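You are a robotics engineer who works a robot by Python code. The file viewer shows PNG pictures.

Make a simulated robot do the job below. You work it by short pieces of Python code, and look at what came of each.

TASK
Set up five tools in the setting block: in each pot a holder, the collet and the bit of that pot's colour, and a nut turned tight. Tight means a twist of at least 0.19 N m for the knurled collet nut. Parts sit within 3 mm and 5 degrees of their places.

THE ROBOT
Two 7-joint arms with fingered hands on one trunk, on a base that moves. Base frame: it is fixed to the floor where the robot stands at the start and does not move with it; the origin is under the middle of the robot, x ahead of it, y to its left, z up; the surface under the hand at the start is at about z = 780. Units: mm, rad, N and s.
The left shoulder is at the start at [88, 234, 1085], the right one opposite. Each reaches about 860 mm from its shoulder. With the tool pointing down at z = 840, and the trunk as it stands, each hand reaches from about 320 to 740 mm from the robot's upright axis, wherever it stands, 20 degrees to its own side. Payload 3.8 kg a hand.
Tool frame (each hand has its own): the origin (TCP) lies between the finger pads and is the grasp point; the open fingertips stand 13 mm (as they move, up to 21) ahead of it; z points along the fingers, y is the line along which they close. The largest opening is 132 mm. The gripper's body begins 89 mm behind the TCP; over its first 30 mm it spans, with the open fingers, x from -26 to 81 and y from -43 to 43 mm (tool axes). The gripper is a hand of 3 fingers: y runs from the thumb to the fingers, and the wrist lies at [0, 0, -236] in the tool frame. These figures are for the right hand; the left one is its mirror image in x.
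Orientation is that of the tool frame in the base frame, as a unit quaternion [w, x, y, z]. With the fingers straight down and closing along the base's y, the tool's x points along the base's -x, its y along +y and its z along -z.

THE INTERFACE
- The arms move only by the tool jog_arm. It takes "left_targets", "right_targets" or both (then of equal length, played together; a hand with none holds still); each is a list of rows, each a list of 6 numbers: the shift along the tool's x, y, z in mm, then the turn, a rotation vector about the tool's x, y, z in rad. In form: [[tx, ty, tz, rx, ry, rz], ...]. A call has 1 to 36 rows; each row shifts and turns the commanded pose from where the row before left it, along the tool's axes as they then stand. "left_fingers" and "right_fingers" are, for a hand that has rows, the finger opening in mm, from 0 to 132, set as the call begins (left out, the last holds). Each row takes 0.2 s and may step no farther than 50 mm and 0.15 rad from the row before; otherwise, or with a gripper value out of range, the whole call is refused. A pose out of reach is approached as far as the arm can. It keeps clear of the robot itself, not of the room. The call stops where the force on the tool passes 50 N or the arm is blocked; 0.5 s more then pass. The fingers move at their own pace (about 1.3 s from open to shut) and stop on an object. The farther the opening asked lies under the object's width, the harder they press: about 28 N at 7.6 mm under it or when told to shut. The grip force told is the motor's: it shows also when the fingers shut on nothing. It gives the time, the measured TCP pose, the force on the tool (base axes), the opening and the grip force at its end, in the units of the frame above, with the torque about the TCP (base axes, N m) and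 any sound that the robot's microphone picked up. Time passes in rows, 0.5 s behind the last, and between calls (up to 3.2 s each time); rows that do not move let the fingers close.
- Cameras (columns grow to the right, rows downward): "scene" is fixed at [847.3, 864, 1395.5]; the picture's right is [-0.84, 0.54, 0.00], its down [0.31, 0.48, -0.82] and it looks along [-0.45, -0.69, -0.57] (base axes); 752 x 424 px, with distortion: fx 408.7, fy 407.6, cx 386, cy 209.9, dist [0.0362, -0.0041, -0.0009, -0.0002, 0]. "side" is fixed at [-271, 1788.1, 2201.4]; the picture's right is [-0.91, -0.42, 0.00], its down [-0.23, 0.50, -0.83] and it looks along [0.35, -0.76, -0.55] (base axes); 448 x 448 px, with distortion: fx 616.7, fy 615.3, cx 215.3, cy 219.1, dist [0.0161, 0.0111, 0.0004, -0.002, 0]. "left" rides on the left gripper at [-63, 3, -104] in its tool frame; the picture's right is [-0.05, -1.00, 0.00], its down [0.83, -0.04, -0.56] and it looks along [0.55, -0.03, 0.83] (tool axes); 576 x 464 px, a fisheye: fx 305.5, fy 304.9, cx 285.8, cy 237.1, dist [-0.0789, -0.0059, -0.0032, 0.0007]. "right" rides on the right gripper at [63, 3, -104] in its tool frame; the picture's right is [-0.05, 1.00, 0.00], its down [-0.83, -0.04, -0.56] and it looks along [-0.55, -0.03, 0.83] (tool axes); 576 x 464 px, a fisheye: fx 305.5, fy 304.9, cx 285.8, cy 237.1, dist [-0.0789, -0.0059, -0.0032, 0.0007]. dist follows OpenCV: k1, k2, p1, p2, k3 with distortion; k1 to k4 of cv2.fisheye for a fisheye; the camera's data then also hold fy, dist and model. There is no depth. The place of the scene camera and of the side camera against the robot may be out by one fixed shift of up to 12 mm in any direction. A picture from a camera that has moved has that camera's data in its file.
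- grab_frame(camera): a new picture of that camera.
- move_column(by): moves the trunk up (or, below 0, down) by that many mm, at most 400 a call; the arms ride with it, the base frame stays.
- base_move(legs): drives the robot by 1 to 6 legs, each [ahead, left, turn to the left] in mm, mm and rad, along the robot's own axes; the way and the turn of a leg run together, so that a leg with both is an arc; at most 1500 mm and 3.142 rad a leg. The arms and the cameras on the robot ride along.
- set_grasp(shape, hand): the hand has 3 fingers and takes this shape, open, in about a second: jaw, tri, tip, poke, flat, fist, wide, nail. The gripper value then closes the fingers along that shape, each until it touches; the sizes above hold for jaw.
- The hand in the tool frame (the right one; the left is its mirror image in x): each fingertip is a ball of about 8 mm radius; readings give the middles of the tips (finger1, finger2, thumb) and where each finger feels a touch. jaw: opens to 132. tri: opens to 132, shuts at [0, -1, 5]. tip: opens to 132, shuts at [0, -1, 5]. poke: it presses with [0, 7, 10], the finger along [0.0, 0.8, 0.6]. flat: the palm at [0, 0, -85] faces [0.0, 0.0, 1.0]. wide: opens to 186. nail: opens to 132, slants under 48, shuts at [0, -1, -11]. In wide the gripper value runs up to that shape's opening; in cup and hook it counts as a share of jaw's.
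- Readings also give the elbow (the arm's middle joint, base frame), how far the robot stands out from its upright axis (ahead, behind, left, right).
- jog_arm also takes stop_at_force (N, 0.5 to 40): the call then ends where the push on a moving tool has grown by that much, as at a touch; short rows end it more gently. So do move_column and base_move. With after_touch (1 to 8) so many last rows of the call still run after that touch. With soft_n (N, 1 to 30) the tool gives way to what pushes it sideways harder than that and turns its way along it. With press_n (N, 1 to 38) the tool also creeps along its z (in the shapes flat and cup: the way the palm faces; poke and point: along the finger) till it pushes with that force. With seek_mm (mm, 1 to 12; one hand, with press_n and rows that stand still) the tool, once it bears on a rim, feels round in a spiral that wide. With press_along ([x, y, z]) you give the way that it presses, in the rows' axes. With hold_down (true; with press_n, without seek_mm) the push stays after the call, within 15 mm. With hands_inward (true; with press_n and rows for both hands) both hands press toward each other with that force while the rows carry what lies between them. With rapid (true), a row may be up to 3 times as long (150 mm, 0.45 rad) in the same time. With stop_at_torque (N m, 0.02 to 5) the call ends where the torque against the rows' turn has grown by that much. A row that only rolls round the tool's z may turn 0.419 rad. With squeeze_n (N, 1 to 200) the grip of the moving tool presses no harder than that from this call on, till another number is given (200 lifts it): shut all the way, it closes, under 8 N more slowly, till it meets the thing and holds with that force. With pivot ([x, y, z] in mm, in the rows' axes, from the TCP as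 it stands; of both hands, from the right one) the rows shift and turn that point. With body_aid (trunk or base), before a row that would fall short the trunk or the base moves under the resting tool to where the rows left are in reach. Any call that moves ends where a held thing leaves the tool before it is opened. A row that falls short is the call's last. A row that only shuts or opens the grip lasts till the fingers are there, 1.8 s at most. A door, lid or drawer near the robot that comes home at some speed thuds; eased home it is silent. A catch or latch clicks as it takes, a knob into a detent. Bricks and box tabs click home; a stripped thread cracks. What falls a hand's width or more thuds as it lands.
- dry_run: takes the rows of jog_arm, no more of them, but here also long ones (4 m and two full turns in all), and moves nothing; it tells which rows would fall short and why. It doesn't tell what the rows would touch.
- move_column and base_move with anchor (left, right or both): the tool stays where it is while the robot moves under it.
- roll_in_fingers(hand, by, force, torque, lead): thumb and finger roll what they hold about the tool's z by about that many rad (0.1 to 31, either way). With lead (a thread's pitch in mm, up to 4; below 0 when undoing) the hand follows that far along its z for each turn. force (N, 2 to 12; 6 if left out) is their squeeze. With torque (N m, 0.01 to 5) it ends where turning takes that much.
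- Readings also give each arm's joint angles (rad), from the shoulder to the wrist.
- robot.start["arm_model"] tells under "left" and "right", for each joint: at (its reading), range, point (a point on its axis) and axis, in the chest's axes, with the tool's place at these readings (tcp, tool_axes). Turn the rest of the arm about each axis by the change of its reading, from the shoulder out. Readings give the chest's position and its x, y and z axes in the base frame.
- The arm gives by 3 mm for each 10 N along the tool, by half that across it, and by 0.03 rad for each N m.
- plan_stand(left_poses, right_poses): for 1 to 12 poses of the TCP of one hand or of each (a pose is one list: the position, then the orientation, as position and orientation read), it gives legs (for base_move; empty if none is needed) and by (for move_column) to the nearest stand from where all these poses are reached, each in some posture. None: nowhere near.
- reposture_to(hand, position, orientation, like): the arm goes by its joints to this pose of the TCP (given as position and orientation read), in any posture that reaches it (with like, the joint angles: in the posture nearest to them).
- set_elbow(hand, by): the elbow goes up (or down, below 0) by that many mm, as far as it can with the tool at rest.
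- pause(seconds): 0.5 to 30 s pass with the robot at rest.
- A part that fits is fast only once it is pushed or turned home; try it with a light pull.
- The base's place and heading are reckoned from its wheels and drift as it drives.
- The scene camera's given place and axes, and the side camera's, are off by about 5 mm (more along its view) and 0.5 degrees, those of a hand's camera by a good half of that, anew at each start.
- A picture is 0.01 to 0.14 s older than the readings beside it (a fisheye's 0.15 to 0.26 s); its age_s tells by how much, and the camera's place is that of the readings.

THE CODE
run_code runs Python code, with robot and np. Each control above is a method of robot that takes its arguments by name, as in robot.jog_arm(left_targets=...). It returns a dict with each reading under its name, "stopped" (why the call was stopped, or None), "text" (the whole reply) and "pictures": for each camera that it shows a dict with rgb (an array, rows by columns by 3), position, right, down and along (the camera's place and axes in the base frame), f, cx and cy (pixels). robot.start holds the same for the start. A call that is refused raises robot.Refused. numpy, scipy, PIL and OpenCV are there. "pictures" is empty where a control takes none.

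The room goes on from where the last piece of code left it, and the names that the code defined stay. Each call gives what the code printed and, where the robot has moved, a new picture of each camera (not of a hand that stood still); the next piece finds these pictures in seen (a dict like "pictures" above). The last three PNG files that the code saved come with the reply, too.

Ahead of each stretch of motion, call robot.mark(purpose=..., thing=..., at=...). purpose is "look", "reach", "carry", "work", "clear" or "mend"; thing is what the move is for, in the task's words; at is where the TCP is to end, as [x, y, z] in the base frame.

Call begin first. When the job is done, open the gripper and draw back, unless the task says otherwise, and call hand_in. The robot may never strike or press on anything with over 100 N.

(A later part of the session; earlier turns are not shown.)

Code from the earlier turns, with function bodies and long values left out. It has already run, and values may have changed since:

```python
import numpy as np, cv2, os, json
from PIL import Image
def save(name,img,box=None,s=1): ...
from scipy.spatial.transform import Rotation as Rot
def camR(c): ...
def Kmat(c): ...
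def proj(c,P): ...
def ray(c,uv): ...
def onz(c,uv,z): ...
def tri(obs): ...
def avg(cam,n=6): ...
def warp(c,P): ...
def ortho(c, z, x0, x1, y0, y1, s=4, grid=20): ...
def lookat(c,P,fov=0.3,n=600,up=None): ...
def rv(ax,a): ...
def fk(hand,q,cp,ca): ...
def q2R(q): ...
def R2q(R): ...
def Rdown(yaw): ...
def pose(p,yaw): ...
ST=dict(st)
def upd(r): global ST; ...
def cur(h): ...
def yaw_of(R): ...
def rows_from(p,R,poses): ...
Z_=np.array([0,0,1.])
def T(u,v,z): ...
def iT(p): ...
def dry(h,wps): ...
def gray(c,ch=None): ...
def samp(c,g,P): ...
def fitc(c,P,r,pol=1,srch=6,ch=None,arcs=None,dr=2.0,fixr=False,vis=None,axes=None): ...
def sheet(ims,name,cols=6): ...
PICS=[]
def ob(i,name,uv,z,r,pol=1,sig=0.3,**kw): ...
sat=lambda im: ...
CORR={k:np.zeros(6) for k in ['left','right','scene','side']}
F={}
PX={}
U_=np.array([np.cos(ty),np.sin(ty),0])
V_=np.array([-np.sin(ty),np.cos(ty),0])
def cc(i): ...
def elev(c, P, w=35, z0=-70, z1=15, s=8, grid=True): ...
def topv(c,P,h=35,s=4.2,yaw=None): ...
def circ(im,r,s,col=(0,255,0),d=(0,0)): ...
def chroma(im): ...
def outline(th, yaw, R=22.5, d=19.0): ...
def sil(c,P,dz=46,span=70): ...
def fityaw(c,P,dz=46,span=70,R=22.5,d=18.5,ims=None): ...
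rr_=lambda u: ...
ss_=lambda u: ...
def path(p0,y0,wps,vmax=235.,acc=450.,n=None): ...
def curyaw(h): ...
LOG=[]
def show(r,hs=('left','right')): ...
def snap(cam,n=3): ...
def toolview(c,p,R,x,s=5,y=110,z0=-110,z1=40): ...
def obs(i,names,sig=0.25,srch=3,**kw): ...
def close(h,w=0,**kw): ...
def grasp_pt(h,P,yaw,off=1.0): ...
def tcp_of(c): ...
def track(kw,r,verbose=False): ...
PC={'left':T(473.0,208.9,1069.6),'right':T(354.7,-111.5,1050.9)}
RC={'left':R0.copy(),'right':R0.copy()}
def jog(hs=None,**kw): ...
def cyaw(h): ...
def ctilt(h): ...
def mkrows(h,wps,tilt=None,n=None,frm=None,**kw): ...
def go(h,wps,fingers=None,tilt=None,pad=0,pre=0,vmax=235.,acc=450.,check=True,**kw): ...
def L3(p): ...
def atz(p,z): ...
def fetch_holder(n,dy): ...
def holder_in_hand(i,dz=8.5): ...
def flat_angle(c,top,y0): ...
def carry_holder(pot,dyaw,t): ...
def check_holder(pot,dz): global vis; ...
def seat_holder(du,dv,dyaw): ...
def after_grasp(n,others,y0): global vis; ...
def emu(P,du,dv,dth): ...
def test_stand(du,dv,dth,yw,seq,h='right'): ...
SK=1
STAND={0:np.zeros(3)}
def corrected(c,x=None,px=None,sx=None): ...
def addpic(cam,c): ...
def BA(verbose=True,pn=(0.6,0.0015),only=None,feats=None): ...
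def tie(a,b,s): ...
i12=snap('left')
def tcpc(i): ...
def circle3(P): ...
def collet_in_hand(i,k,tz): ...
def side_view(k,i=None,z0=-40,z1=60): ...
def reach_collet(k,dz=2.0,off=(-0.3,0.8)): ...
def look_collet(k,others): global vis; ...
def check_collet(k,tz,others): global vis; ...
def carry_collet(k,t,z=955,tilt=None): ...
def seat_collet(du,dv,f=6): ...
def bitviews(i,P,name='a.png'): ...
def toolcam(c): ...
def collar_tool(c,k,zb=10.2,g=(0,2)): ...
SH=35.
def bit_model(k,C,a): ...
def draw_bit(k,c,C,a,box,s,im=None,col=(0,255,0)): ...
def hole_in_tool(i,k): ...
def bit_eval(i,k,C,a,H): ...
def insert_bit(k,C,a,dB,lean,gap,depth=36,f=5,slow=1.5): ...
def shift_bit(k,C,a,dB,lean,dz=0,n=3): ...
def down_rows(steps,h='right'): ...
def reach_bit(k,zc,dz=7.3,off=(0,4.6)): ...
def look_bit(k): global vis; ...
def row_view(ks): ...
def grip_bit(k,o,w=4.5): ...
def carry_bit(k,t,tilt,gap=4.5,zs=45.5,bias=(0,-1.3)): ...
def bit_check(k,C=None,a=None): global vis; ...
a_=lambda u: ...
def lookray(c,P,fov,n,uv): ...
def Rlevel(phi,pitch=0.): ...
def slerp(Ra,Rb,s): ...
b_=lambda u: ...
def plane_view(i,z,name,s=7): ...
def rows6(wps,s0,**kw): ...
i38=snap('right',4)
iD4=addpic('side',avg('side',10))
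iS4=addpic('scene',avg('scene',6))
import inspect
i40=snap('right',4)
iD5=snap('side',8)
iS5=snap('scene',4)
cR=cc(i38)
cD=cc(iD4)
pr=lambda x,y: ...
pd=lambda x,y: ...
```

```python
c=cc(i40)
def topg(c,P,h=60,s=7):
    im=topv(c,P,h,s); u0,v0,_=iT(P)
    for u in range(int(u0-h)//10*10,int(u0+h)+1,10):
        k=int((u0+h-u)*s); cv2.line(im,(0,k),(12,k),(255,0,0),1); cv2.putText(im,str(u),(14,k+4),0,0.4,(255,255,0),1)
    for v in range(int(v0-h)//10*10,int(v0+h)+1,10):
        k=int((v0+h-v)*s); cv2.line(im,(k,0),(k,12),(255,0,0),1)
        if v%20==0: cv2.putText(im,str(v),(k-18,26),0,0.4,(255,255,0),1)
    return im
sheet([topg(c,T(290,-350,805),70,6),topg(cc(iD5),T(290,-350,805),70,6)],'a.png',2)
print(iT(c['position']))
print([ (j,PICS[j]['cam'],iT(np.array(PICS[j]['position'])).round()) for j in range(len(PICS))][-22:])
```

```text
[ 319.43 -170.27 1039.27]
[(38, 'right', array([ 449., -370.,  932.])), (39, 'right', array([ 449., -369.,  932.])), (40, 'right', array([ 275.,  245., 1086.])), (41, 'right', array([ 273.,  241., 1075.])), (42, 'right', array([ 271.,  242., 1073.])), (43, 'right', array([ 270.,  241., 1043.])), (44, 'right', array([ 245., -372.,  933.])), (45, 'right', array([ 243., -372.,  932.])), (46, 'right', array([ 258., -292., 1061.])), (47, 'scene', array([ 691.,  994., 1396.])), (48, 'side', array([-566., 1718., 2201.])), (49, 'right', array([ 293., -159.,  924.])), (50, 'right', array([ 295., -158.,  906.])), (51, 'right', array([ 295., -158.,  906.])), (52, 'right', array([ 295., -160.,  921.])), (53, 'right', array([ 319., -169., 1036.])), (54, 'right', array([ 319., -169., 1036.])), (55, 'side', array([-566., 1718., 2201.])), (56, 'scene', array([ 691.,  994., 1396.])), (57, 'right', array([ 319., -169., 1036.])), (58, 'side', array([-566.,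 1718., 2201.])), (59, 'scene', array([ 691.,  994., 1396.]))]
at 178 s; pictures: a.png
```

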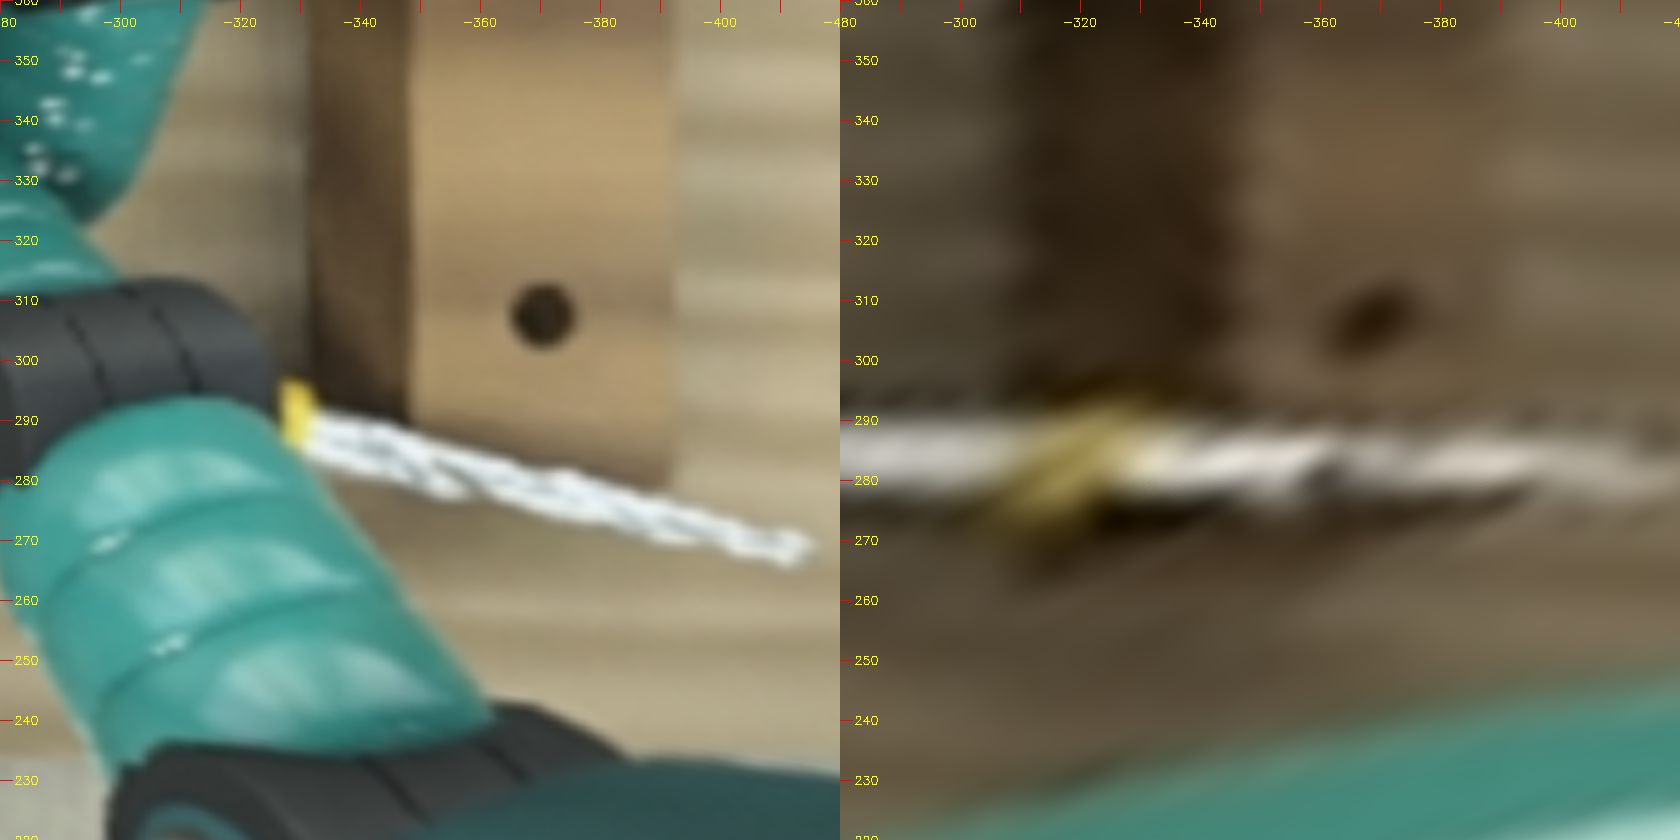

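```python
for kw,r in LOG[-14:]:
    print({k:(v if 'targets' not in k else len(v)) for k,v in kw.items()})
    print('   t',r['time_s'],'p',iT(np.array(r['right_position'])),'w',r['right_grip_width'],'gf',r['right_finger_force'],'F',r['right_contact_force'],r['stopped'])
    print('   tips',r['right_fingertips'],[l for l in r['text'].split('\n') if ('touch' in l and l.startswith('right')) or 'sound' in l or 'heard' in l])
ims=[np.array(Image.fromarray(PICS[j]['rgb']).crop((200,60,400,340)).resize((600,840),Image.BICUBIC)) for j in (50,51,52)]
sheet(ims,'a.png',3)
```

```text
{'right_targets': 4, 'right_fingers': 5.5, 'squeeze_n': 18}
   t 144.5 p [ 511.2  -374.39  829.2 ] w 7.2 gf 9.4 F [-0.4, 0.1, 0.5] None
   tips [[12.3, 10.0, 5.2], [-12.4, 11.0, 5.5], [0.3, -11.6, 3.2]] ['right_touch: [[6.6, 6.3, 5.3], [-6.8, 6.8, 4.6], [0.3, -4.9, 4.5]]']
{'right_targets': 25}
   t 149.7 p [337.4  245.47 981.3 ] w 8.1 gf 10.2 F [-0.6, -0.5, -1.0] None
   tips [[12.3, 10.0, 5.2], [-12.4, 11.0, 5.5], [0.3, -11.6, 3.2]] ['right_touch: [[7.7, 7.6, 3.5], [-6.9, 8.2, 4.5], [-0.7, -4.7, 3.2]]']
{'right_targets': 15, 'stop_at_force': 5}
   t 152.1 p [334.51 244.58 971.9 ] w 9.1 gf 10.5 F [0.1, -1.0, -0.2] stopped in row 9 (right hand): the force on the tool changed by as much as was asked; the commanded pose now lies on the row's line, as far along as the tool got
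   tips [[13.1, 9.5, 4.0], [-12.4, 11.0, 5.5], [0.3, -11.6, 3.2]] ['right_touch: [[6.6, 7.1, 4.4], [-7.6, 8.5, 4.0], [-0.5, -4.6, 3.3]]']
{'right_targets': 3}
   t 153.1 p [337.48 242.65 971.4 ] w 8.1 gf 9.1 F [0.8, 0.2, -0.7] None
   tips [[11.9, 9.3, 4.7], [-12.4, 11.0, 5.5], [0.3, -11.6, 3.2]] ['right_touch: [[6.1, 7.4, 4.9], [-8.0, 6.4, 3.9], [-0.9, -4.9, 3.2]]']
{'right_targets': 13, 'stop_at_force': 7}
   t 156.1 p [336.21 243.55 939.8 ] w 6.7 gf 10.2 F [1.3, 0.3, 1.7] stopped in row 12 (right hand): the force on the tool changed by as much as was asked; the commanded pose now lies on the row's line, as far along as the tool got
   tips [[11.9, 9.3, 4.7], [-12.4, 11.0, 5.5], [0.3, -11.6, 3.2]] ['right_touch: [[7.0, 6.3, 6.6], [-6.4, 7.4, 5.1], [-1.2, -5.2, 3.5]]']
{'right_targets': 29, 'right_fingers': 32}
   t 163.0 p [ 307.02 -376.16  828.8 ] w 33.4 gf 0.1 F [0.8, -0.7, -0.6] None
   tips [[12.4, 24.2, 4.7], [-12.3, 24.5, 4.8], [-0.4, -24.7, 4.5]] []
{'right_targets': 1}
   t 163.4 p [ 305.24 -375.24  828.6 ] w 33.4 gf 0.1 F [0.4, 0.2, -0.6] None
   tips [[12.4, 24.2, 4.7], [-12.3, 24.5, 4.8], [-0.4, -24.7, 4.5]] []
{'right_targets': 4, 'right_fingers': 4.5, 'squeeze_n': 20}
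   t 165.3 p [ 305.34 -375.23  828.5 ] w 9.3 gf 12.5 F [-0.2, -0.2, 0.2] None
   tips [[12.1, 9.5, 3.7], [-11.5, 11.1, 4.4], [0.2, -11.0, 2.9]] ['right_touch: [[7.2, 6.7, 3.7], [-7.7, 8.9, 5.1], [-1.8, -3.7, 3.0]]']
{'right_targets': 24}
   t 167.5 p [ 316.82 -297.01  956.9 ] w 2.8 gf 13.7 F [-0.3, 0.0, 0.2] stopped in row 9 (right hand): the held thing left the tool; the commanded pose is now the measured one
   tips [[11.6, 3.9, 3.5], [-11.8, 4.5, 3.1], [-0.2, -3.4, 1.3]] ['heard: thud']
{'right_targets': 17, 'right_fingers': 24}
   t 171.4 p [ 296.06 -223.04  819.5 ] w 23.5 gf 0.0 F [0.6, -0.1, 0.7] None
   tips [[12.6, 19.9, 4.8], [-12.3, 19.9, 4.7], [0.2, -20.9, 3.8]] []
{'right_targets': 4, 'stop_at_force': 6}
   t 172.7 p [ 298.03 -222.7   801.2 ] w 23.5 gf 0.0 F [-0.3, -0.3, -0.3] None
   tips [[12.6, 19.9, 4.8], [-12.3, 19.9, 4.7], [0.2, -20.9, 3.8]] []
{'right_targets': 4, 'right_fingers': 2.5, 'squeeze_n': 14}
   t 174.7 p [ 297.92 -222.62  801.2 ] w 2.5 gf 14.2 F [0.4, 0.0, 0.1] None
   tips [[12.2, 8.4, 4.9], [-11.9, 8.5, 5.1], [-0.3, -9.7, 3.8]] ['right_touch: [[10.8, 3.2, 5.0], [-11.7, 4.0, 4.9], [0.4, -4.3, 5.2]]']
{'right_targets': 6}
   t 176.0 p [ 299.74 -222.61  817.4 ] w 2.5 gf 14.0 F [0.6, -0.6, -1.1] None
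   tips [[12.2, 8.4, 4.9], [-11.9, 8.5, 5.1], [-0.3, -9.7, 3.8]] ['right_touch: [[10.8, 2.4, 3.3], [-11.1, 3.9, 4.9], [0.2, -3.5, 4.5]]']
{'right_targets': 17}
   t 177.9 p [ 322.6  -219.85  926.1 ] w 0.0 gf 13.7 F [1.4, 0.6, 0.3] stopped in row 8 (right hand): the held thing left the tool; the commanded pose is now the measured one
   tips [[12.5, 3.5, 3.5], [-11.9, 3.2, 3.2], [0.2, -2.7, 1.0]] ['heard: thud']
at 178 s; pictures: a.png
```

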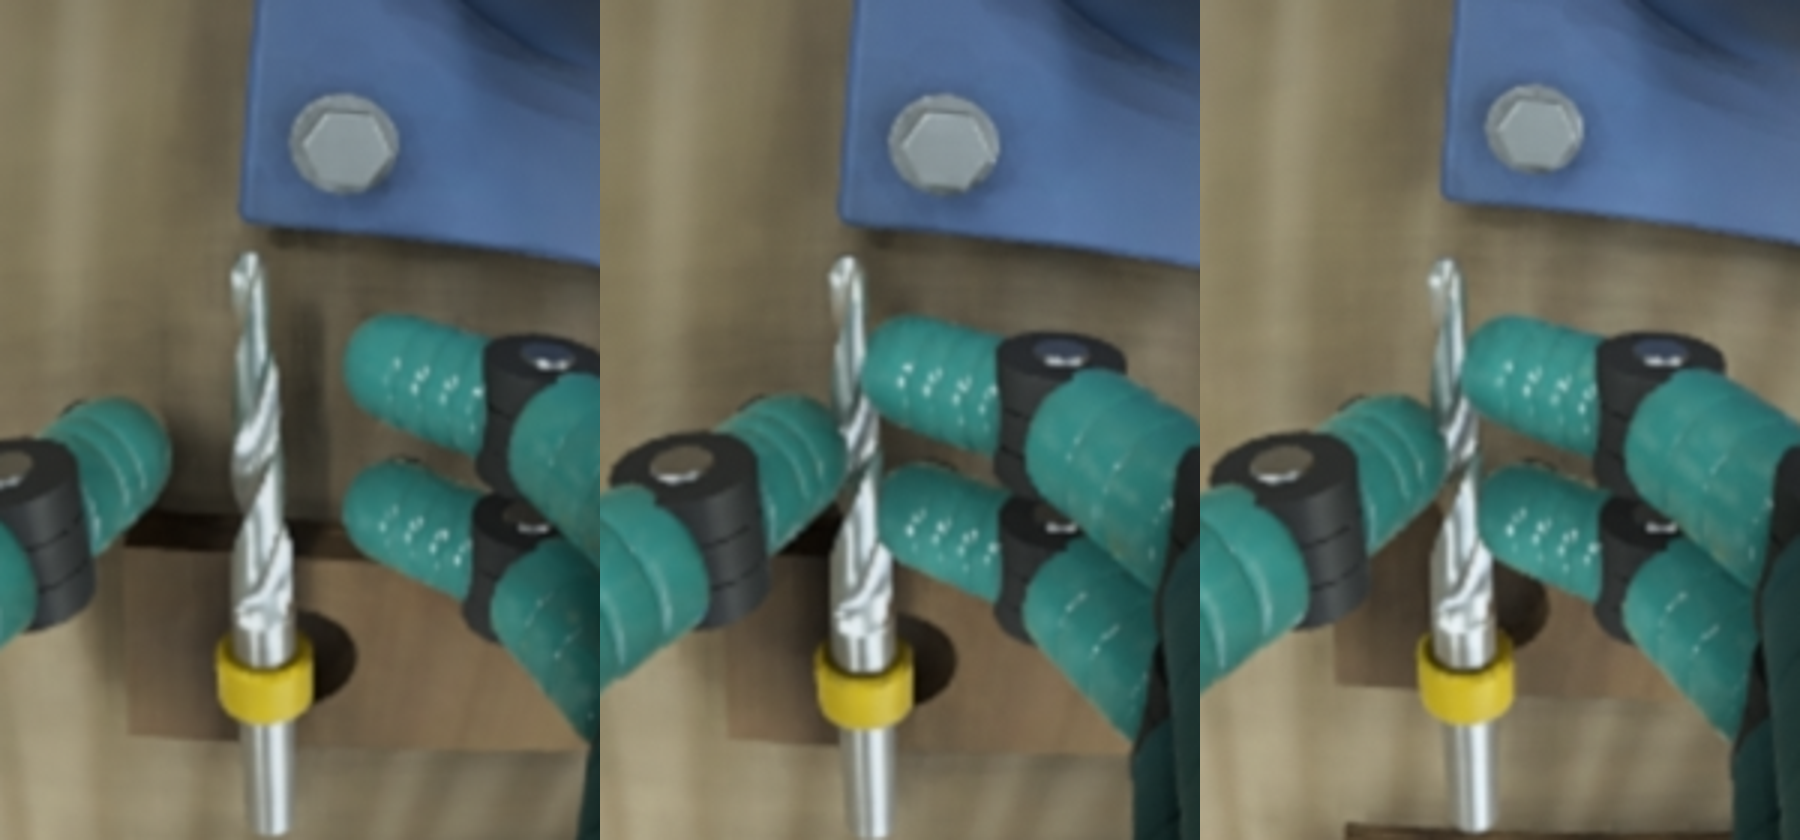

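```python
for j in range(20,53):
    c=PICS[j]
    if 'st' in c: print(j,c['cam'],c['st']['time_s'],iT(np.array(c['st'][c['cam']+'_position'])).round() if c['cam'] in('left','right') else '',c['st'].get(c['cam']+'_grip_width'),c['st'].get(c['cam']+'_finger_force'))
ims=[np.array(Image.fromarray(PICS[j]['rgb']).crop((255,170,335,330)).resize((480,960),Image.BICUBIC)) for j in (39,40,42,45)]
for im in ims: im[::60,::4]=(0,255,0)
sheet(ims,'a.png',4)
```

```text
20 left 76.4 [296. 417. 967.] 46.2 0.1
22 right 77.3 [ 354. -311.  964.] 129.8 0.0
23 right 79.2 [ 377. -267.  819.] 43.3 5.5
24 right 81.2 [ 376. -267.  815.] 17.8 7.2
25 right 85.3 [334. 250. 954.] 16.9 12.1
26 right 87.4 [336. 246. 928.] 17.2 11.9
27 right 93.5 [ 577. -268.  817.] 40.6 0.0
28 right 99.4 [334. 155. 954.] 15.6 12.2
29 right 106.5 [ 442. -265.  818.] 36.3 0.1
30 right 111.4 [336.  59. 953.] 15.5 12.2
31 right 113.5 [331.  59. 931.] 16.3 12.4
32 right 118.1 [ 306. -265.  815.] 37.2 0.0
33 right 120.2 [ 306. -265.  816.] 19.6 16.2
34 right 123.2 [334. -37. 954.] 18.7 13.4
35 right 129.9 [ 508. -268.  817.] 38.4 0.2
36 right 134.7 [ 333. -135.  956.] 18.7 11.6
37 right 142.1 [ 509. -373.  828.] 32.0 0.2
38 right 142.6 [ 511. -374.  829.] 32.0 0.0
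39 right 144.5 [ 511. -374.  829.] 7.2 9.4
40 right 149.7 [337. 245. 981.] 8.1 10.2
41 right 152.1 [335. 245. 972.] 9.1 10.5
42 right 153.1 [337. 243. 971.] 8.1 9.1
43 right 156.1 [336. 244. 940.] 6.7 10.2
44 right 163.0 [ 307. -376.  829.] 33.4 0.1
45 right 165.3 [ 305. -375.  828.] 9.3 12.5
46 right 167.5 [ 317. -297.  957.] 2.8 13.7
49 right 171.4 [ 296. -223.  820.] 23.5 0.0
50 right 172.7 [ 298. -223.  801.] 23.5 0.0
51 right 174.7 [ 298. -223.  801.] 2.5 14.2
52 right 176.0 [ 300. -223.  817.] 2.5 14.0
at 178 s; pictures: a.png
```

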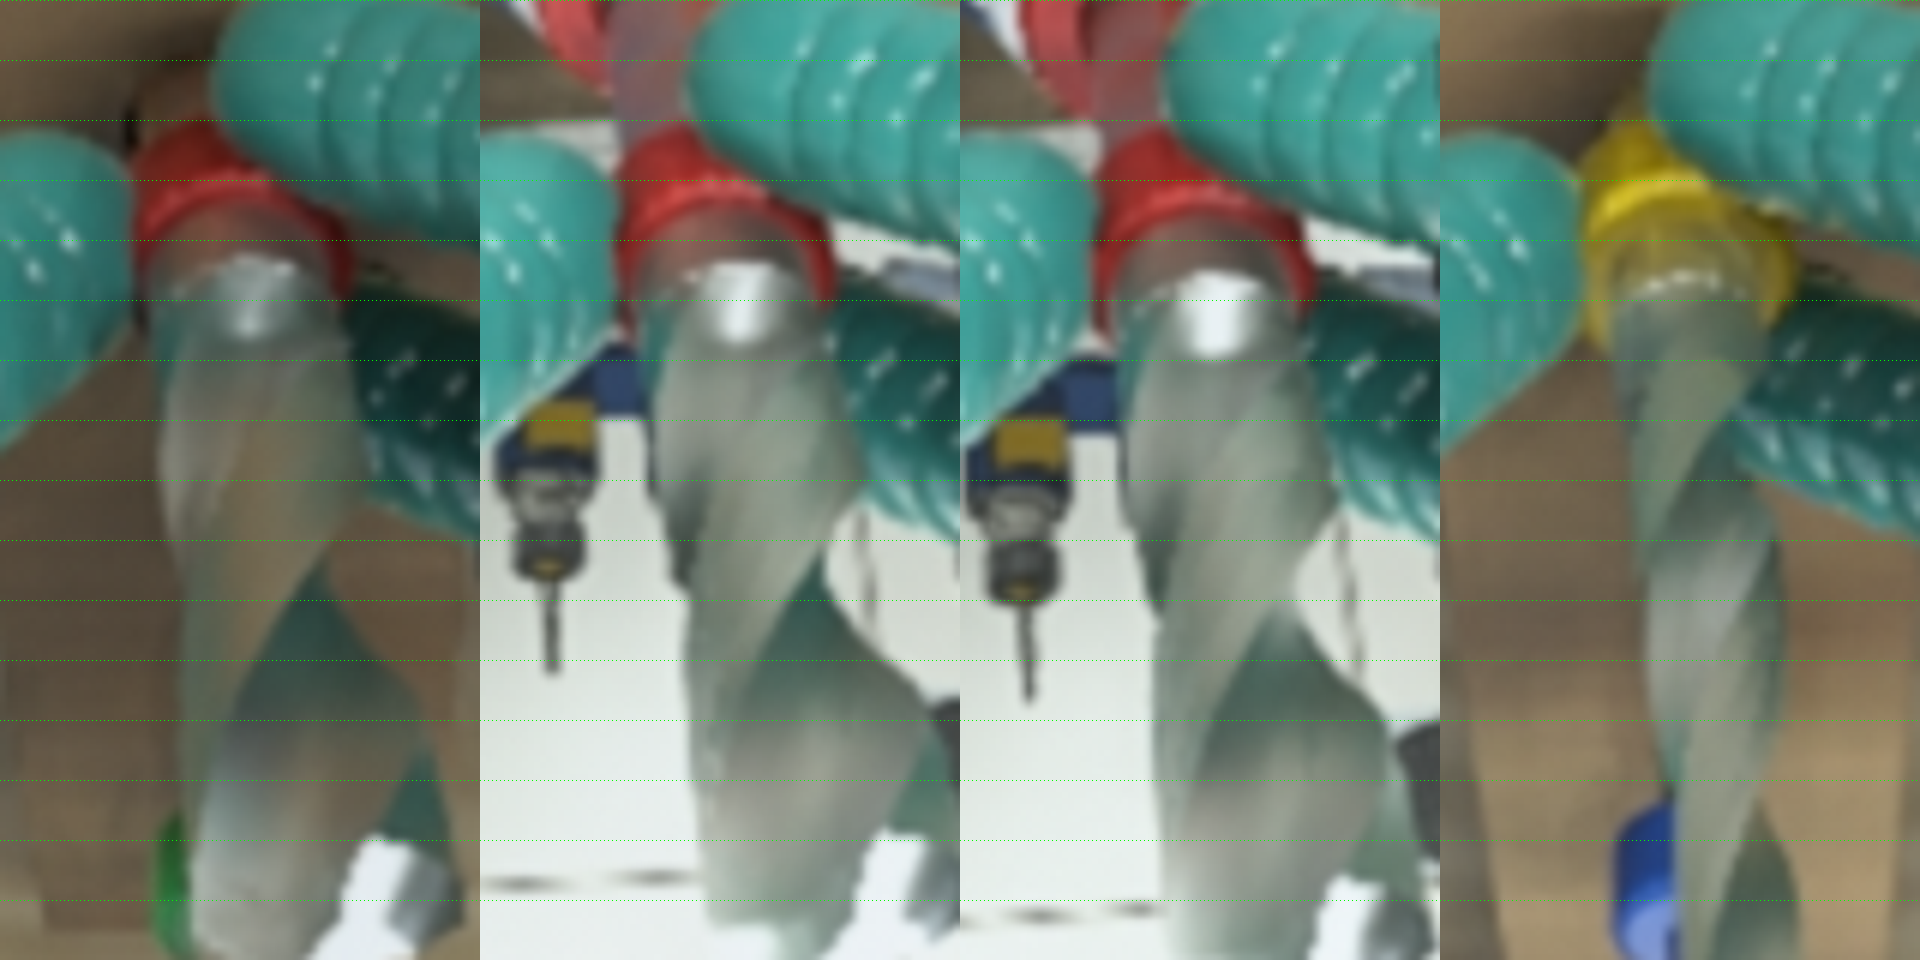

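```python
def Rpp(psi,el):
    """tool x points to azimuth psi (from +u) and is raised by el; el=0: hand down, el=90deg: hand level"""
    h=np.cos(psi)*U_+np.sin(psi)*V_; x=np.cos(el)*h+np.sin(el)*Z_; z=np.sin(el)*h-np.cos(el)*Z_
    return np.array([x,np.cross(z,x),z]).T
rad=np.radians
p0,R0_=PC['right'],RC['right']
print(np.degrees(np.arctan2(R0_[:,0]@V_,R0_[:,0]@U_)),np.degrees(np.arcsin(R0_[2,0])))
X_=np.array([1.,0,0])
for d in (0,80,130,180):
  for phi in (35,45,55):
    o=d*X_
    key=[(T(300,-290,920),140,0),(T(290,-320,890),200,10),(T(290,-325,840),257,20),(T(287,-332,800),257,20),(T(295,-320,870),257,20),(T(340,-280,900),200,20),(T(380,-250,930),140,25),(T(400,-200,970),90,45),(T(400,-80,990),65,70),(T(385,60,995),phi,90),(T(336,154,990),phi,90),(T(336,154,950),phi,90)]
    poses=[(p+o,Rpp(rad(a),rad(b))) for p,a,b in key]
    t=robot.dry_run(right_targets=rows_from(p0,R0_,poses))['text']
    print(d,phi,t[:420].replace('\n',' | '))
```

```text
95.22631344887098 6.6140164087829865
0 35 right hand would fall short: row 10, 11, 12 (row 10: the arm can't take that pose from this posture; short by 139.0 mm and 0.628 rad; the last pose is in reach with the trunk moved by -50.0 mm; with body_aid the robot looks for a place from which the rows are in reach) | right fingertips at the last pose, as now bent (base frame): [[360.0, 94.0, 961.0], [360.0, 94.0, 937.0], [355.0, 99.0, 949.0]]
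0 45 right hand would fall short: row 10, 11, 12 (row 10: the arm can't take that pose from this posture; short by 138.0 mm and 0.471 rad; another posture of the arm reaches the last pose; with body_aid the robot looks for a place from which the rows are in reach) | right fingertips at the last pose, as now bent (base frame): [[360.0, 95.0, 961.0], [360.0, 95.0, 937.0], [355.0, 98.0, 949.0]]
0 55 right hand would fall short: row 11, 12 (row 11: joint 1, 2 at its end (1 is at the shoulder); short by 93.0 mm and 0.0 rad; another posture of the arm reaches the last pose; with body_aid the robot looks for a place from which the rows are in reach) | right fingertips at the last pose, as now bent (base frame): [[360.0, 96.0, 961.0], [360.0, 95.0, 937.0], [354.0, 98.0, 949.0]]
80 35 every row is in reach | right fingertips at the last pose, as now bent (base frame): [[440.0, 94.0, 960.0], [440.0, 94.0, 936.0], [435.0, 99.0, 948.0]]
80 45 every row is in reach | right fingertips at the last pose, as now bent (base frame): [[440.0, 95.0, 960.0], [440.0, 95.0, 936.0], [435.0, 99.0, 948.0]]
80 55 every row is in reach | right fingertips at the last pose, as now bent (base frame): [[440.0, 96.0, 960.0], [440.0, 96.0, 936.0], [434.0, 98.0, 948.0]]
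130 35 every row is in reach | right fingertips at the last pose, as now bent (base frame): [[490.0, 95.0, 960.0], [490.0, 94.0, 936.0], [485.0, 99.0, 948.0]]
130 45 every row is in reach | right fingertips at the last pose, as now bent (base frame): [[490.0, 95.0, 960.0], [490.0, 95.0, 936.0], [485.0, 99.0, 948.0]]
130 55 every row is in reach | right fingertips at the last pose, as now bent (base frame): [[490.0, 96.0, 960.0], [490.0, 96.0, 936.0], [484.0, 99.0, 948.0]]
180 35 every row is in reach | right fingertips at the last pose, as now bent (base frame): [[540.0, 95.0, 960.0], [540.0, 95.0, 936.0], [535.0, 99.0, 948.0]]
180 45 every row is in reach | right fingertips at the last pose, as now bent (base frame): [[540.0, 95.0, 960.0], [540.0, 95.0, 936.0], [535.0, 99.0, 948.0]]
180 55 every row is in reach | right fingertips at the last pose, as now bent (base frame): [[540.0, 96.0, 960.0], [540.0, 96.0, 936.0], [534.0, 99.0, 948.0]]
at 178 s; pictures: scene, side
```

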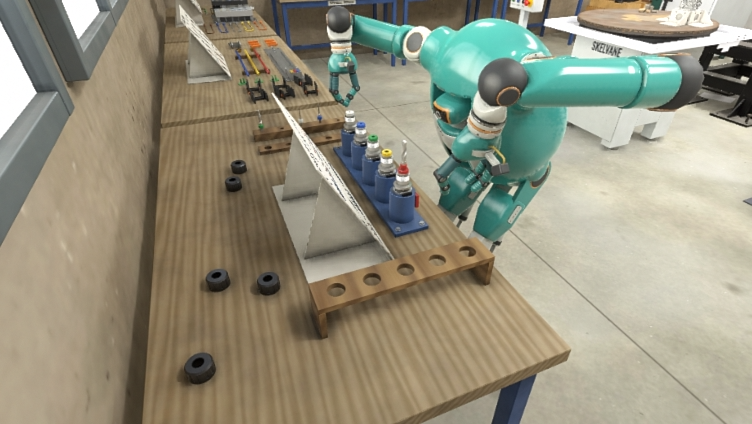

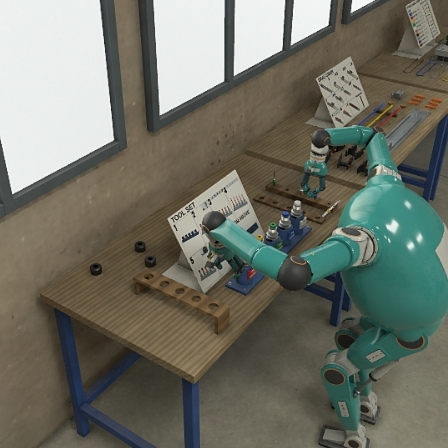

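```python
robot.mark(purpose='mend',thing='yellow bit (fallen; room to stand it upright)',at=L3(PC['right']-120*X_))
pL0=np.array(ST['left_position']); iL_a=snap('left',4)
r=robot.base_move(legs=[[-120,0,0]],anchor='left'); upd(r); show(r); print(r['text'].split('robot x')[1][:200])
STAND[SK]=np.zeros(3) if SK not in STAND else STAND[SK]; SK+=1
for h in('left','right'): PC[h]=np.array(r[h+'_position']); RC[h]=q2R(r[h+'_orientation'])
print(np.array(r['left_position'])-pL0)
iL_b=snap('left',4); i41=snap('right',4)
```

```text
t=181.3 stop=None
 left p=[359.  363.4 967.3] uv=[293.18 418.31] yaw-ty=90.3 tilt=[  2.27 326.15] F=[0.0, 0.0, -0.4] M=[0.03, 0.0, -0.03] w=46.2 gf=0.1
   tips=[[-11.6, 30.6, 4.5], [11.8, 30.9, 4.9], [0.1, -31.6, 3.7]] q=[2.044, 1.492, -1.429, 1.304, -1.019, 1.618, 0.133]
 right p=[ 158.8 -272.2  925. ] uv=[ 202.08 -241.81] yaw-ty=-84.7 tilt=[-16.91 115.32] F=[0.5, -0.4, -0.2] M=[0.04, 0.01, -0.03] w=0.0 gf=14.6
   tips=[[12.5, 3.5, 3.5], [-11.9, 3.2, 3.2], [0.2, -2.7, 1.0]] q=[0.988, 1.616, -0.119, 2.37, 1.892, -1.676, 1.183]
, y, heading: [-195.0, -2.9, -0.001]
stands out: [625.0, 280.0, 559.0, 611.0]
chest position: [-150.5, 0.4, 1071.4]
chest axes: [[0.8913, 0.0032, -0.4533], [-0.0036, 1.0, 0.0], [0.4533, 0.0016, 0.8913
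[-1.6 -0.6  0. ]
at 181 s; pictures: scene, right, side
```

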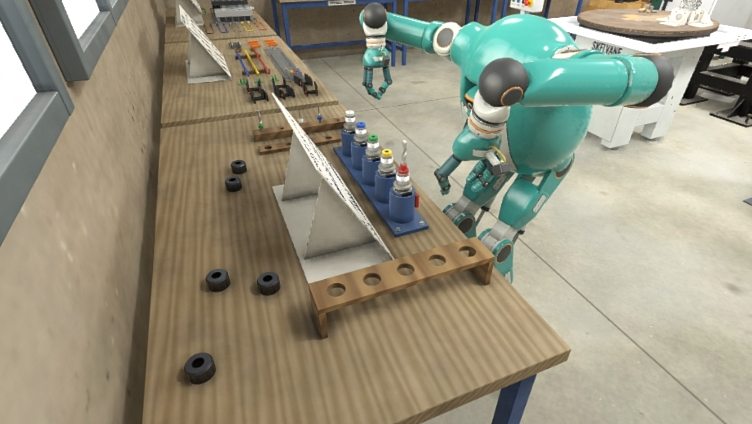

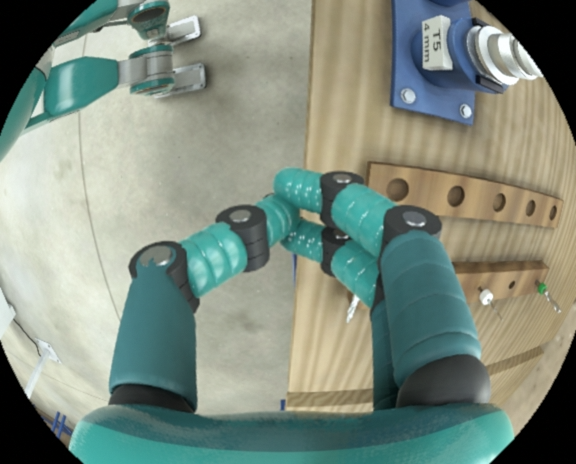

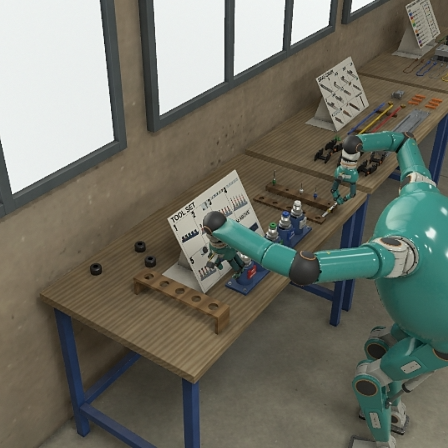

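```python
print(SK,STAND,[PICS[j]['sk'] for j in (i38,i40,i41)])
vis=[]
c=cc(i41)
for n in ('r0','r1','r2'):
    P,rr,u,rms=fitc(c,F[n],11.3,1,srch=7,vis=vis); print(n,iT(P-F[n]),rr,rms)
sheet(vis,'c.png',3)
save('a.png',PICS[i41]['rgb'],(330,275,380,335),14)
ca,cb=corrected(PICS[iL_a],None,PX.get(i12),np.zeros(3)),corrected(PICS[iL_b],None,PX.get(i12),np.zeros(3))
print(iT(ca['position']),iT(cb['position']))
sheet([elev(x,F['kY'],w=60,z0=-60,z1=90,s=5) for x in (ca,cb)],'b.png',2)
```

```text
2 {0: array([-1.58,  0.55,  0.  ]), 1: array([0., 0., 0.])} [1, 1, 2]
r0 [ 1.4  -0.82  0.  ] 11.38462707540885 0.15102911484807338
r1 [ 1.56 -0.62  0.  ] 11.31429199209013 0.14432196639585915
r2 [ 1.41 -0.45  0.  ] 11.342211617694765 0.14923447782497298
[ 295.53  509.59 1043.65] [ 291.73  509.86 1043.55]
at 181 s; pictures: c.png, a.png, b.png
```

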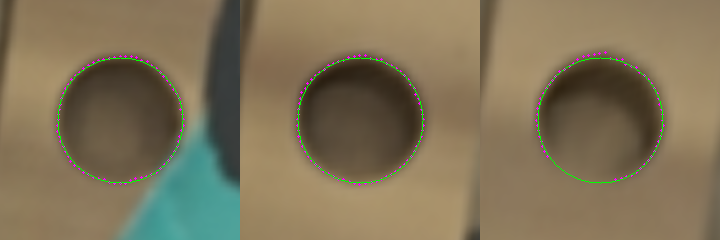

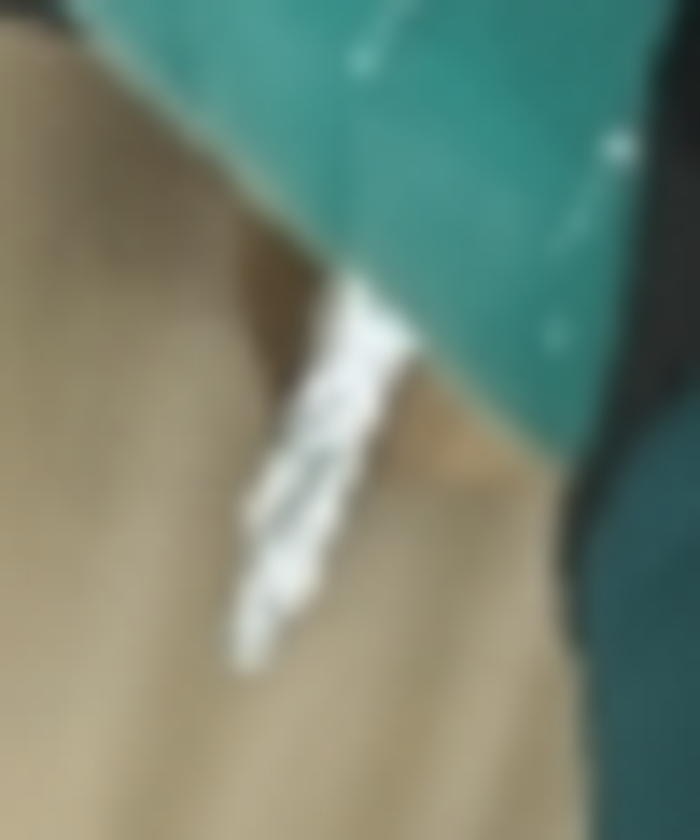

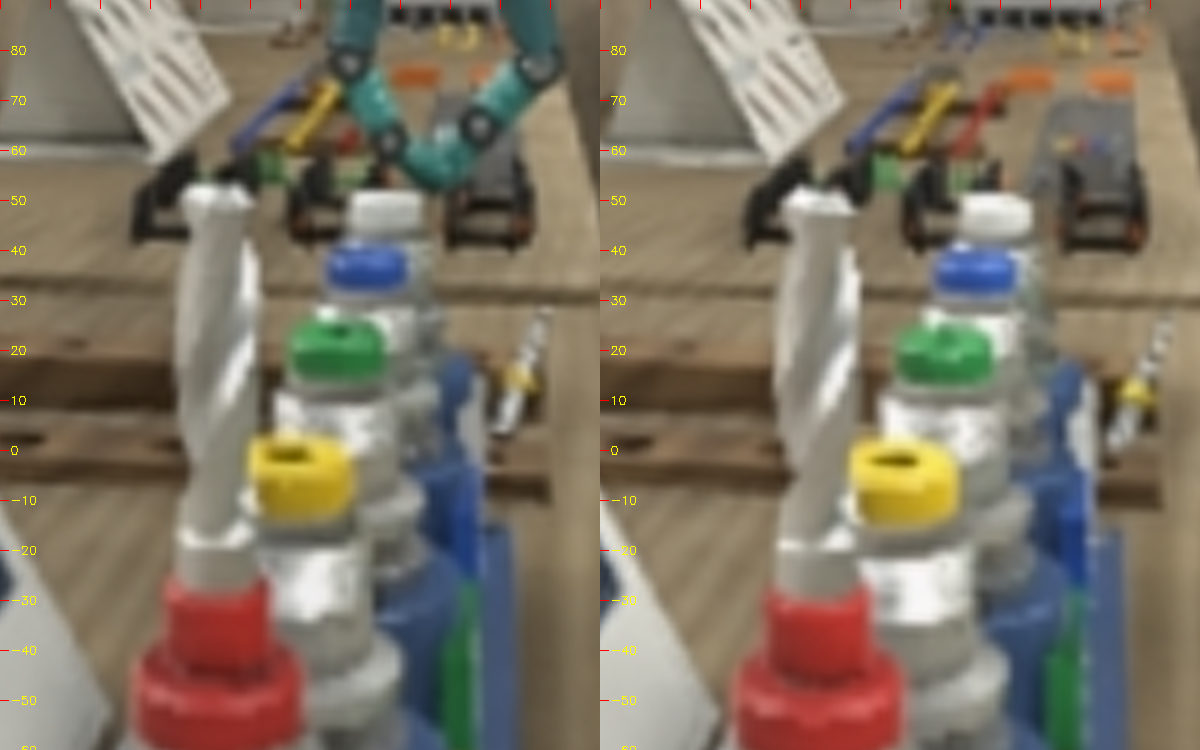

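```python
c41=dict(cc(i41)); c41['position']=c41['position']-T(1.4,-0.7,0)
px=lambda o,s,x,y:(o[0]+(x+0.5)/s-0.5,o[1]+(y+0.5)/s-0.5)
tipp,e=tri([(cc(i40),px((205,240),9,202,858)),(c41,px((330,275),14,245,665))]); print(iT(tipp),e)
# second point on the axis
def plane_of(c,a,b):
    n=np.cross(ray(c,a),ray(c,b)); n/=np.linalg.norm(n); return n,n@c['position']
n1,d1=plane_of(cc(i40),px((205,240),9,202,858),px((205,240),9,328,335))
n2,d2=plane_of(c41,px((330,275),14,245,665),px((330,275),14,378,305))
ax=np.cross(n1,n2); ax/=np.linalg.norm(ax); ax*=np.sign(ax[2]); print('axis',iT(ax),np.degrees(np.arcsin(ax[2])),np.degrees(np.arctan2(ax@V_,ax@U_)))
print('collar',iT(tipp-72*ax),'end',iT(tipp-112.5*ax))
Image.fromarray(lookat(cc(iL_b),T(287,-335,800),0.12,700,up=Z_)).save('a.png')
```

```text
[ 272.08 -396.24  821.  ] [array([-0. , -0.4]), array([0.1, 0.4])]
axis [-0.23 -0.92  0.31] 18.046543951820126 -104.12008785908145
collar [ 288.78 -329.85  798.7 ] end [ 298.18 -292.51  786.15]
at 181 s; pictures: a.png
```

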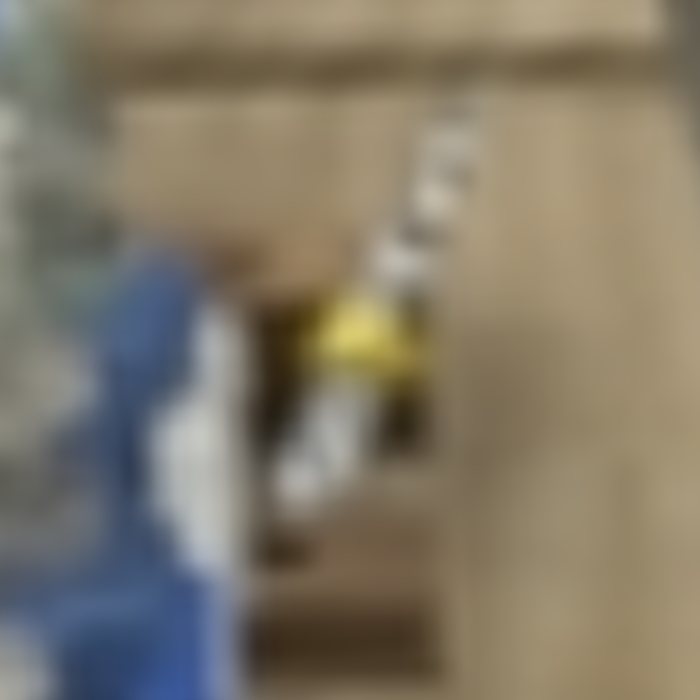

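```python
from scipy.interpolate import CubicSpline, PchipInterpolator
def ang_of(R):
    """psi, el and the remaining turn, so that R = Rpp(psi,el)@rest"""
    y=R[:,1]; psi=np.arctan2(y@V_,y@U_)+np.pi/2; h=np.cos(psi)*U_+np.sin(psi)*V_
    el=np.arctan2(R[2,0],R[:,0]@h); return psi,el,Rot.from_matrix(Rpp(psi,el).T@R).as_rotvec()
def path6(p0,R0,psi0,keys,vmax=200.,wmax=0.68,acc=400.,vend=None,rest1=np.zeros(3)):
    """keys: (pos, psi deg, el deg). smooth, with limits on speed"""
    ps,el,rest=ang_of(R0); ps=rad(psi0)+(ps-rad(psi0)+np.pi)%(2*np.pi)-np.pi
    K=np.array([np.r_[p0,ps,el]]+[np.r_[k[0],rad(k[1]),rad(k[2])] for k in keys]); L=vmax/wmax
    ln=lambda d:np.maximum(np.linalg.norm(d[:,:3],axis=1),L*np.linalg.norm(d[:,3:],axis=1))
    s=np.r_[0,np.cumsum(ln(np.diff(K,axis=0)))]; f=PchipInterpolator(s,K); ss=np.linspace(0,s[-1],1200); P=f(ss)
    ds=ln(np.diff(P,axis=0))+1e-9; S=np.r_[0,np.cumsum(ds)]; vs=np.full(len(S),vmax)
    tg=np.diff(P[:,:3],axis=0)/ds[:,None]; kap=np.linalg.norm(np.diff(tg,axis=0),axis=1)/(0.5*(ds[1:]+ds[:-1]))
    vs[1:-1]=np.minimum(vs[1:-1],np.maximum(np.sqrt(acc/np.maximum(kap,1e-9)),20))
    if vend is not None:
        for d,v in vend: 
            if d>0: vs[S>S[-1]-d]=np.minimum(vs[S>S[-1]-d],v)
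            else: vs[S<-d]=np.minimum(vs[S<-d],v)
    vs[0]=vs[-1]=5
    for i in range(1,len(vs)): vs[i]=min(vs[i],np.sqrt(vs[i-1]**2+2*acc*ds[i-1]))
    for i in range(len(vs)-2,-1,-1): vs[i]=min(vs[i],np.sqrt(vs[i+1]**2+2*acc*ds[i]))
    t=np.r_[0,np.cumsum(ds/(0.5*(vs[1:]+vs[:-1])))]; N=int(np.ceil(t[-1]/0.2)); tt=np.linspace(0,t[-1],N+1)[1:]
    out=[]
    for x,w in zip(np.array([np.interp(tt,t,P[:,k]) for k in range(5)]).T,np.clip(np.interp(tt,t,S)/S[-1]/0.7,0,1)):
        out.append((x[:3],Rpp(x[3],x[4])@Rot.from_rotvec(rest*(1-w)+np.array(rest1)*w).as_matrix()))
    return out
def run6(poses,h='right',pad=0,pre=0,check=True,**kw):
    rows=[[0.]*6]*pre+rows_from(PC[h],RC[h],poses)+[[0.]*6]*pad; assert len(rows)<=36,len(rows)
    if check:
        t=robot.dry_run(**{h+'_targets':rows})['text']; assert t.startswith('every row'),t
    return jog(**{h+'_targets':rows},**kw)
Rg=Rpp(rad(256),rad(18)); Cw=T(288.8+1.4,-330-0.7,798.7); gY=Cw-Rg@np.array([0,2.9,4.5])
hov=gY-26*Rg[:,2]
poses=path6(PC['right'],RC['right'],95,[(T(255,-280,912),170,10),(gY-62*Rg[:,2],246,17),(hov,256,18)],wmax=0.72,vend=[(20,80)])
print(len(poses),iT(gY),iT(hov))
robot.mark(purpose='mend',thing='yellow bit (fallen)',at=L3(gY))
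r=run6(poses,right_fingers=30,squeeze_n=6,pad=1)
i42=snap('right',4); save('a.png',PICS[i42]['rgb'],(200,60,380,330),4)
```

```text
23 [ 293.35 -330.05  802.98] [ 295.29 -322.26  827.71]
t=186.2 stop=None
 right p=[ 237.8 -368.   828.5] uv=[ 295.99 -323.06] yaw-ty=76.2 tilt=[  2.85 314.05] F=[0.8, 0.2, 0.6] M=[0.01, -0.01, 0.01] w=29.9 gf=0.1
   tips=[[12.0, 23.1, 4.6], [-11.3, 22.2, 4.9], [-0.6, -23.9, 4.2]] q=[1.442, 1.491, -0.984, 2.028, 1.489, -1.785, -1.831]
  | right joints allow a turn about the tool's z of: [4.712, -1.047]
  right cmd [ 295.29 -322.26  827.71] meas-cmd [ 0.69 -0.8   0.79] rot [ 3.72 -0.12 -2.37] cmd tilt [ -0.   314.16]
at 186 s; pictures: scene, right, side, a.png
```

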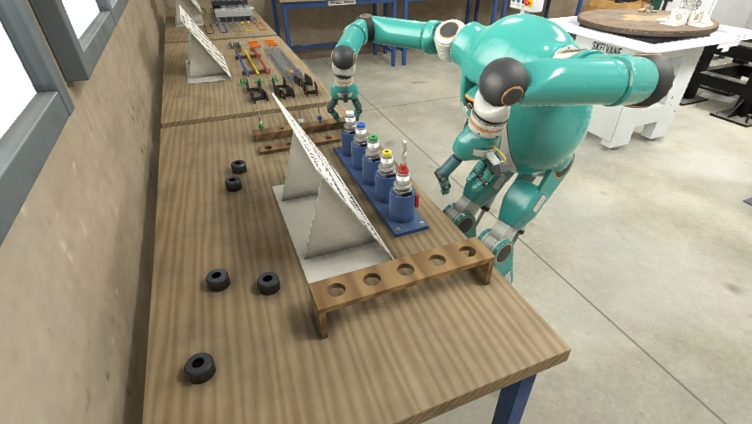

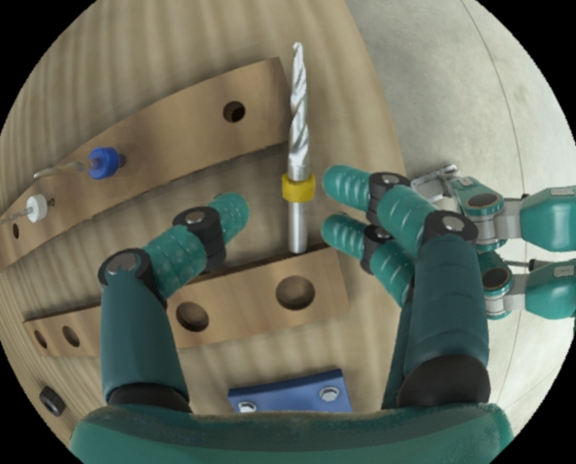

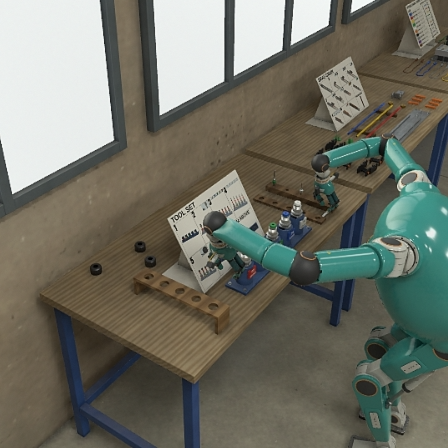

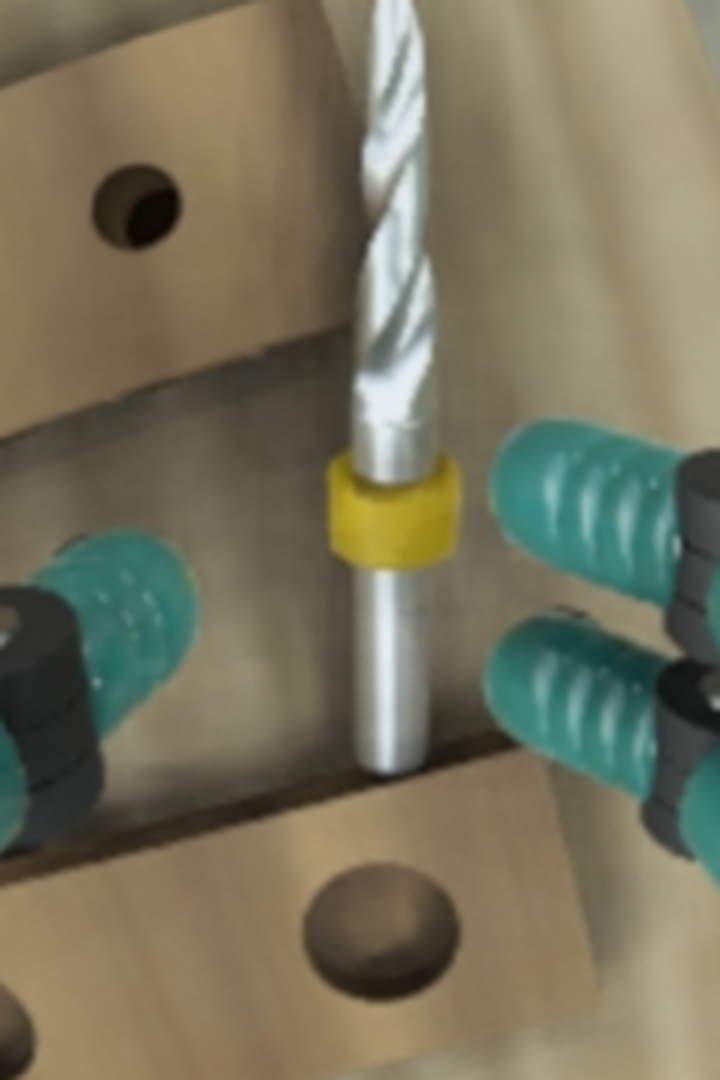

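```python
vis=[]; c=cc(i42)
for n in ('r0','r1'):
    P,rr,u,rms=fitc(c,F[n],11.3,1,srch=7,vis=vis); print(n,iT(P-F[n]),rr,rms)
P,rr,u,rms=fitc(c,T(307.4,-370.5,805),5.4,1,srch=7,vis=vis); print(iT(P),rr,rms)
sheet(vis,'c.png',3)
tc=toolcam(PICS[i42])
def toolplane(i,z,x0=-50,x1=80,y=22,s=9):
    t=np.arange(x1,x0,-1/s); yy=np.arange(-y,y,1/s); X,Y=np.meshgrid(t,yy,indexing='ij')
    im=warp(toolcam(PICS[i]),np.stack([X,Y,np.full_like(X,z)],-1)).copy()
    for xx in range(int(np.ceil(x0/10))*10,x1,10): k=int((x1-xx)*s); cv2.line(im,(0,k),(14,k),(255,0,0),1); cv2.putText(im,str(xx),(16,k+4),0,0.45,(255,255,0),1)
    for yv in range(-20,21,5): k=int((yv+y)*s); cv2.line(im,(k,0),(k,14),(255,0,0),1)
    im[::6,int(y*s)]=(255,0,0); return im
Image.fromarray(toolplane(i42,30.5)).save('a.png')
save('b.png',PICS[i42]['rgb'],(275,35,325,75),16)
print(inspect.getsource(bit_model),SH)
```

```text
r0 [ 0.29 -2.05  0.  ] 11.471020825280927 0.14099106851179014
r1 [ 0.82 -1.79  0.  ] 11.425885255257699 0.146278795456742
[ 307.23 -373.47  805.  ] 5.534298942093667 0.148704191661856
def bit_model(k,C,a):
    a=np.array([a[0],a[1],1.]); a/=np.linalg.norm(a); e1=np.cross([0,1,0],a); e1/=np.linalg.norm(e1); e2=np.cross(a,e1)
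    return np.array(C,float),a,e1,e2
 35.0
at 186 s; pictures: c.png, a.png, b.png
```

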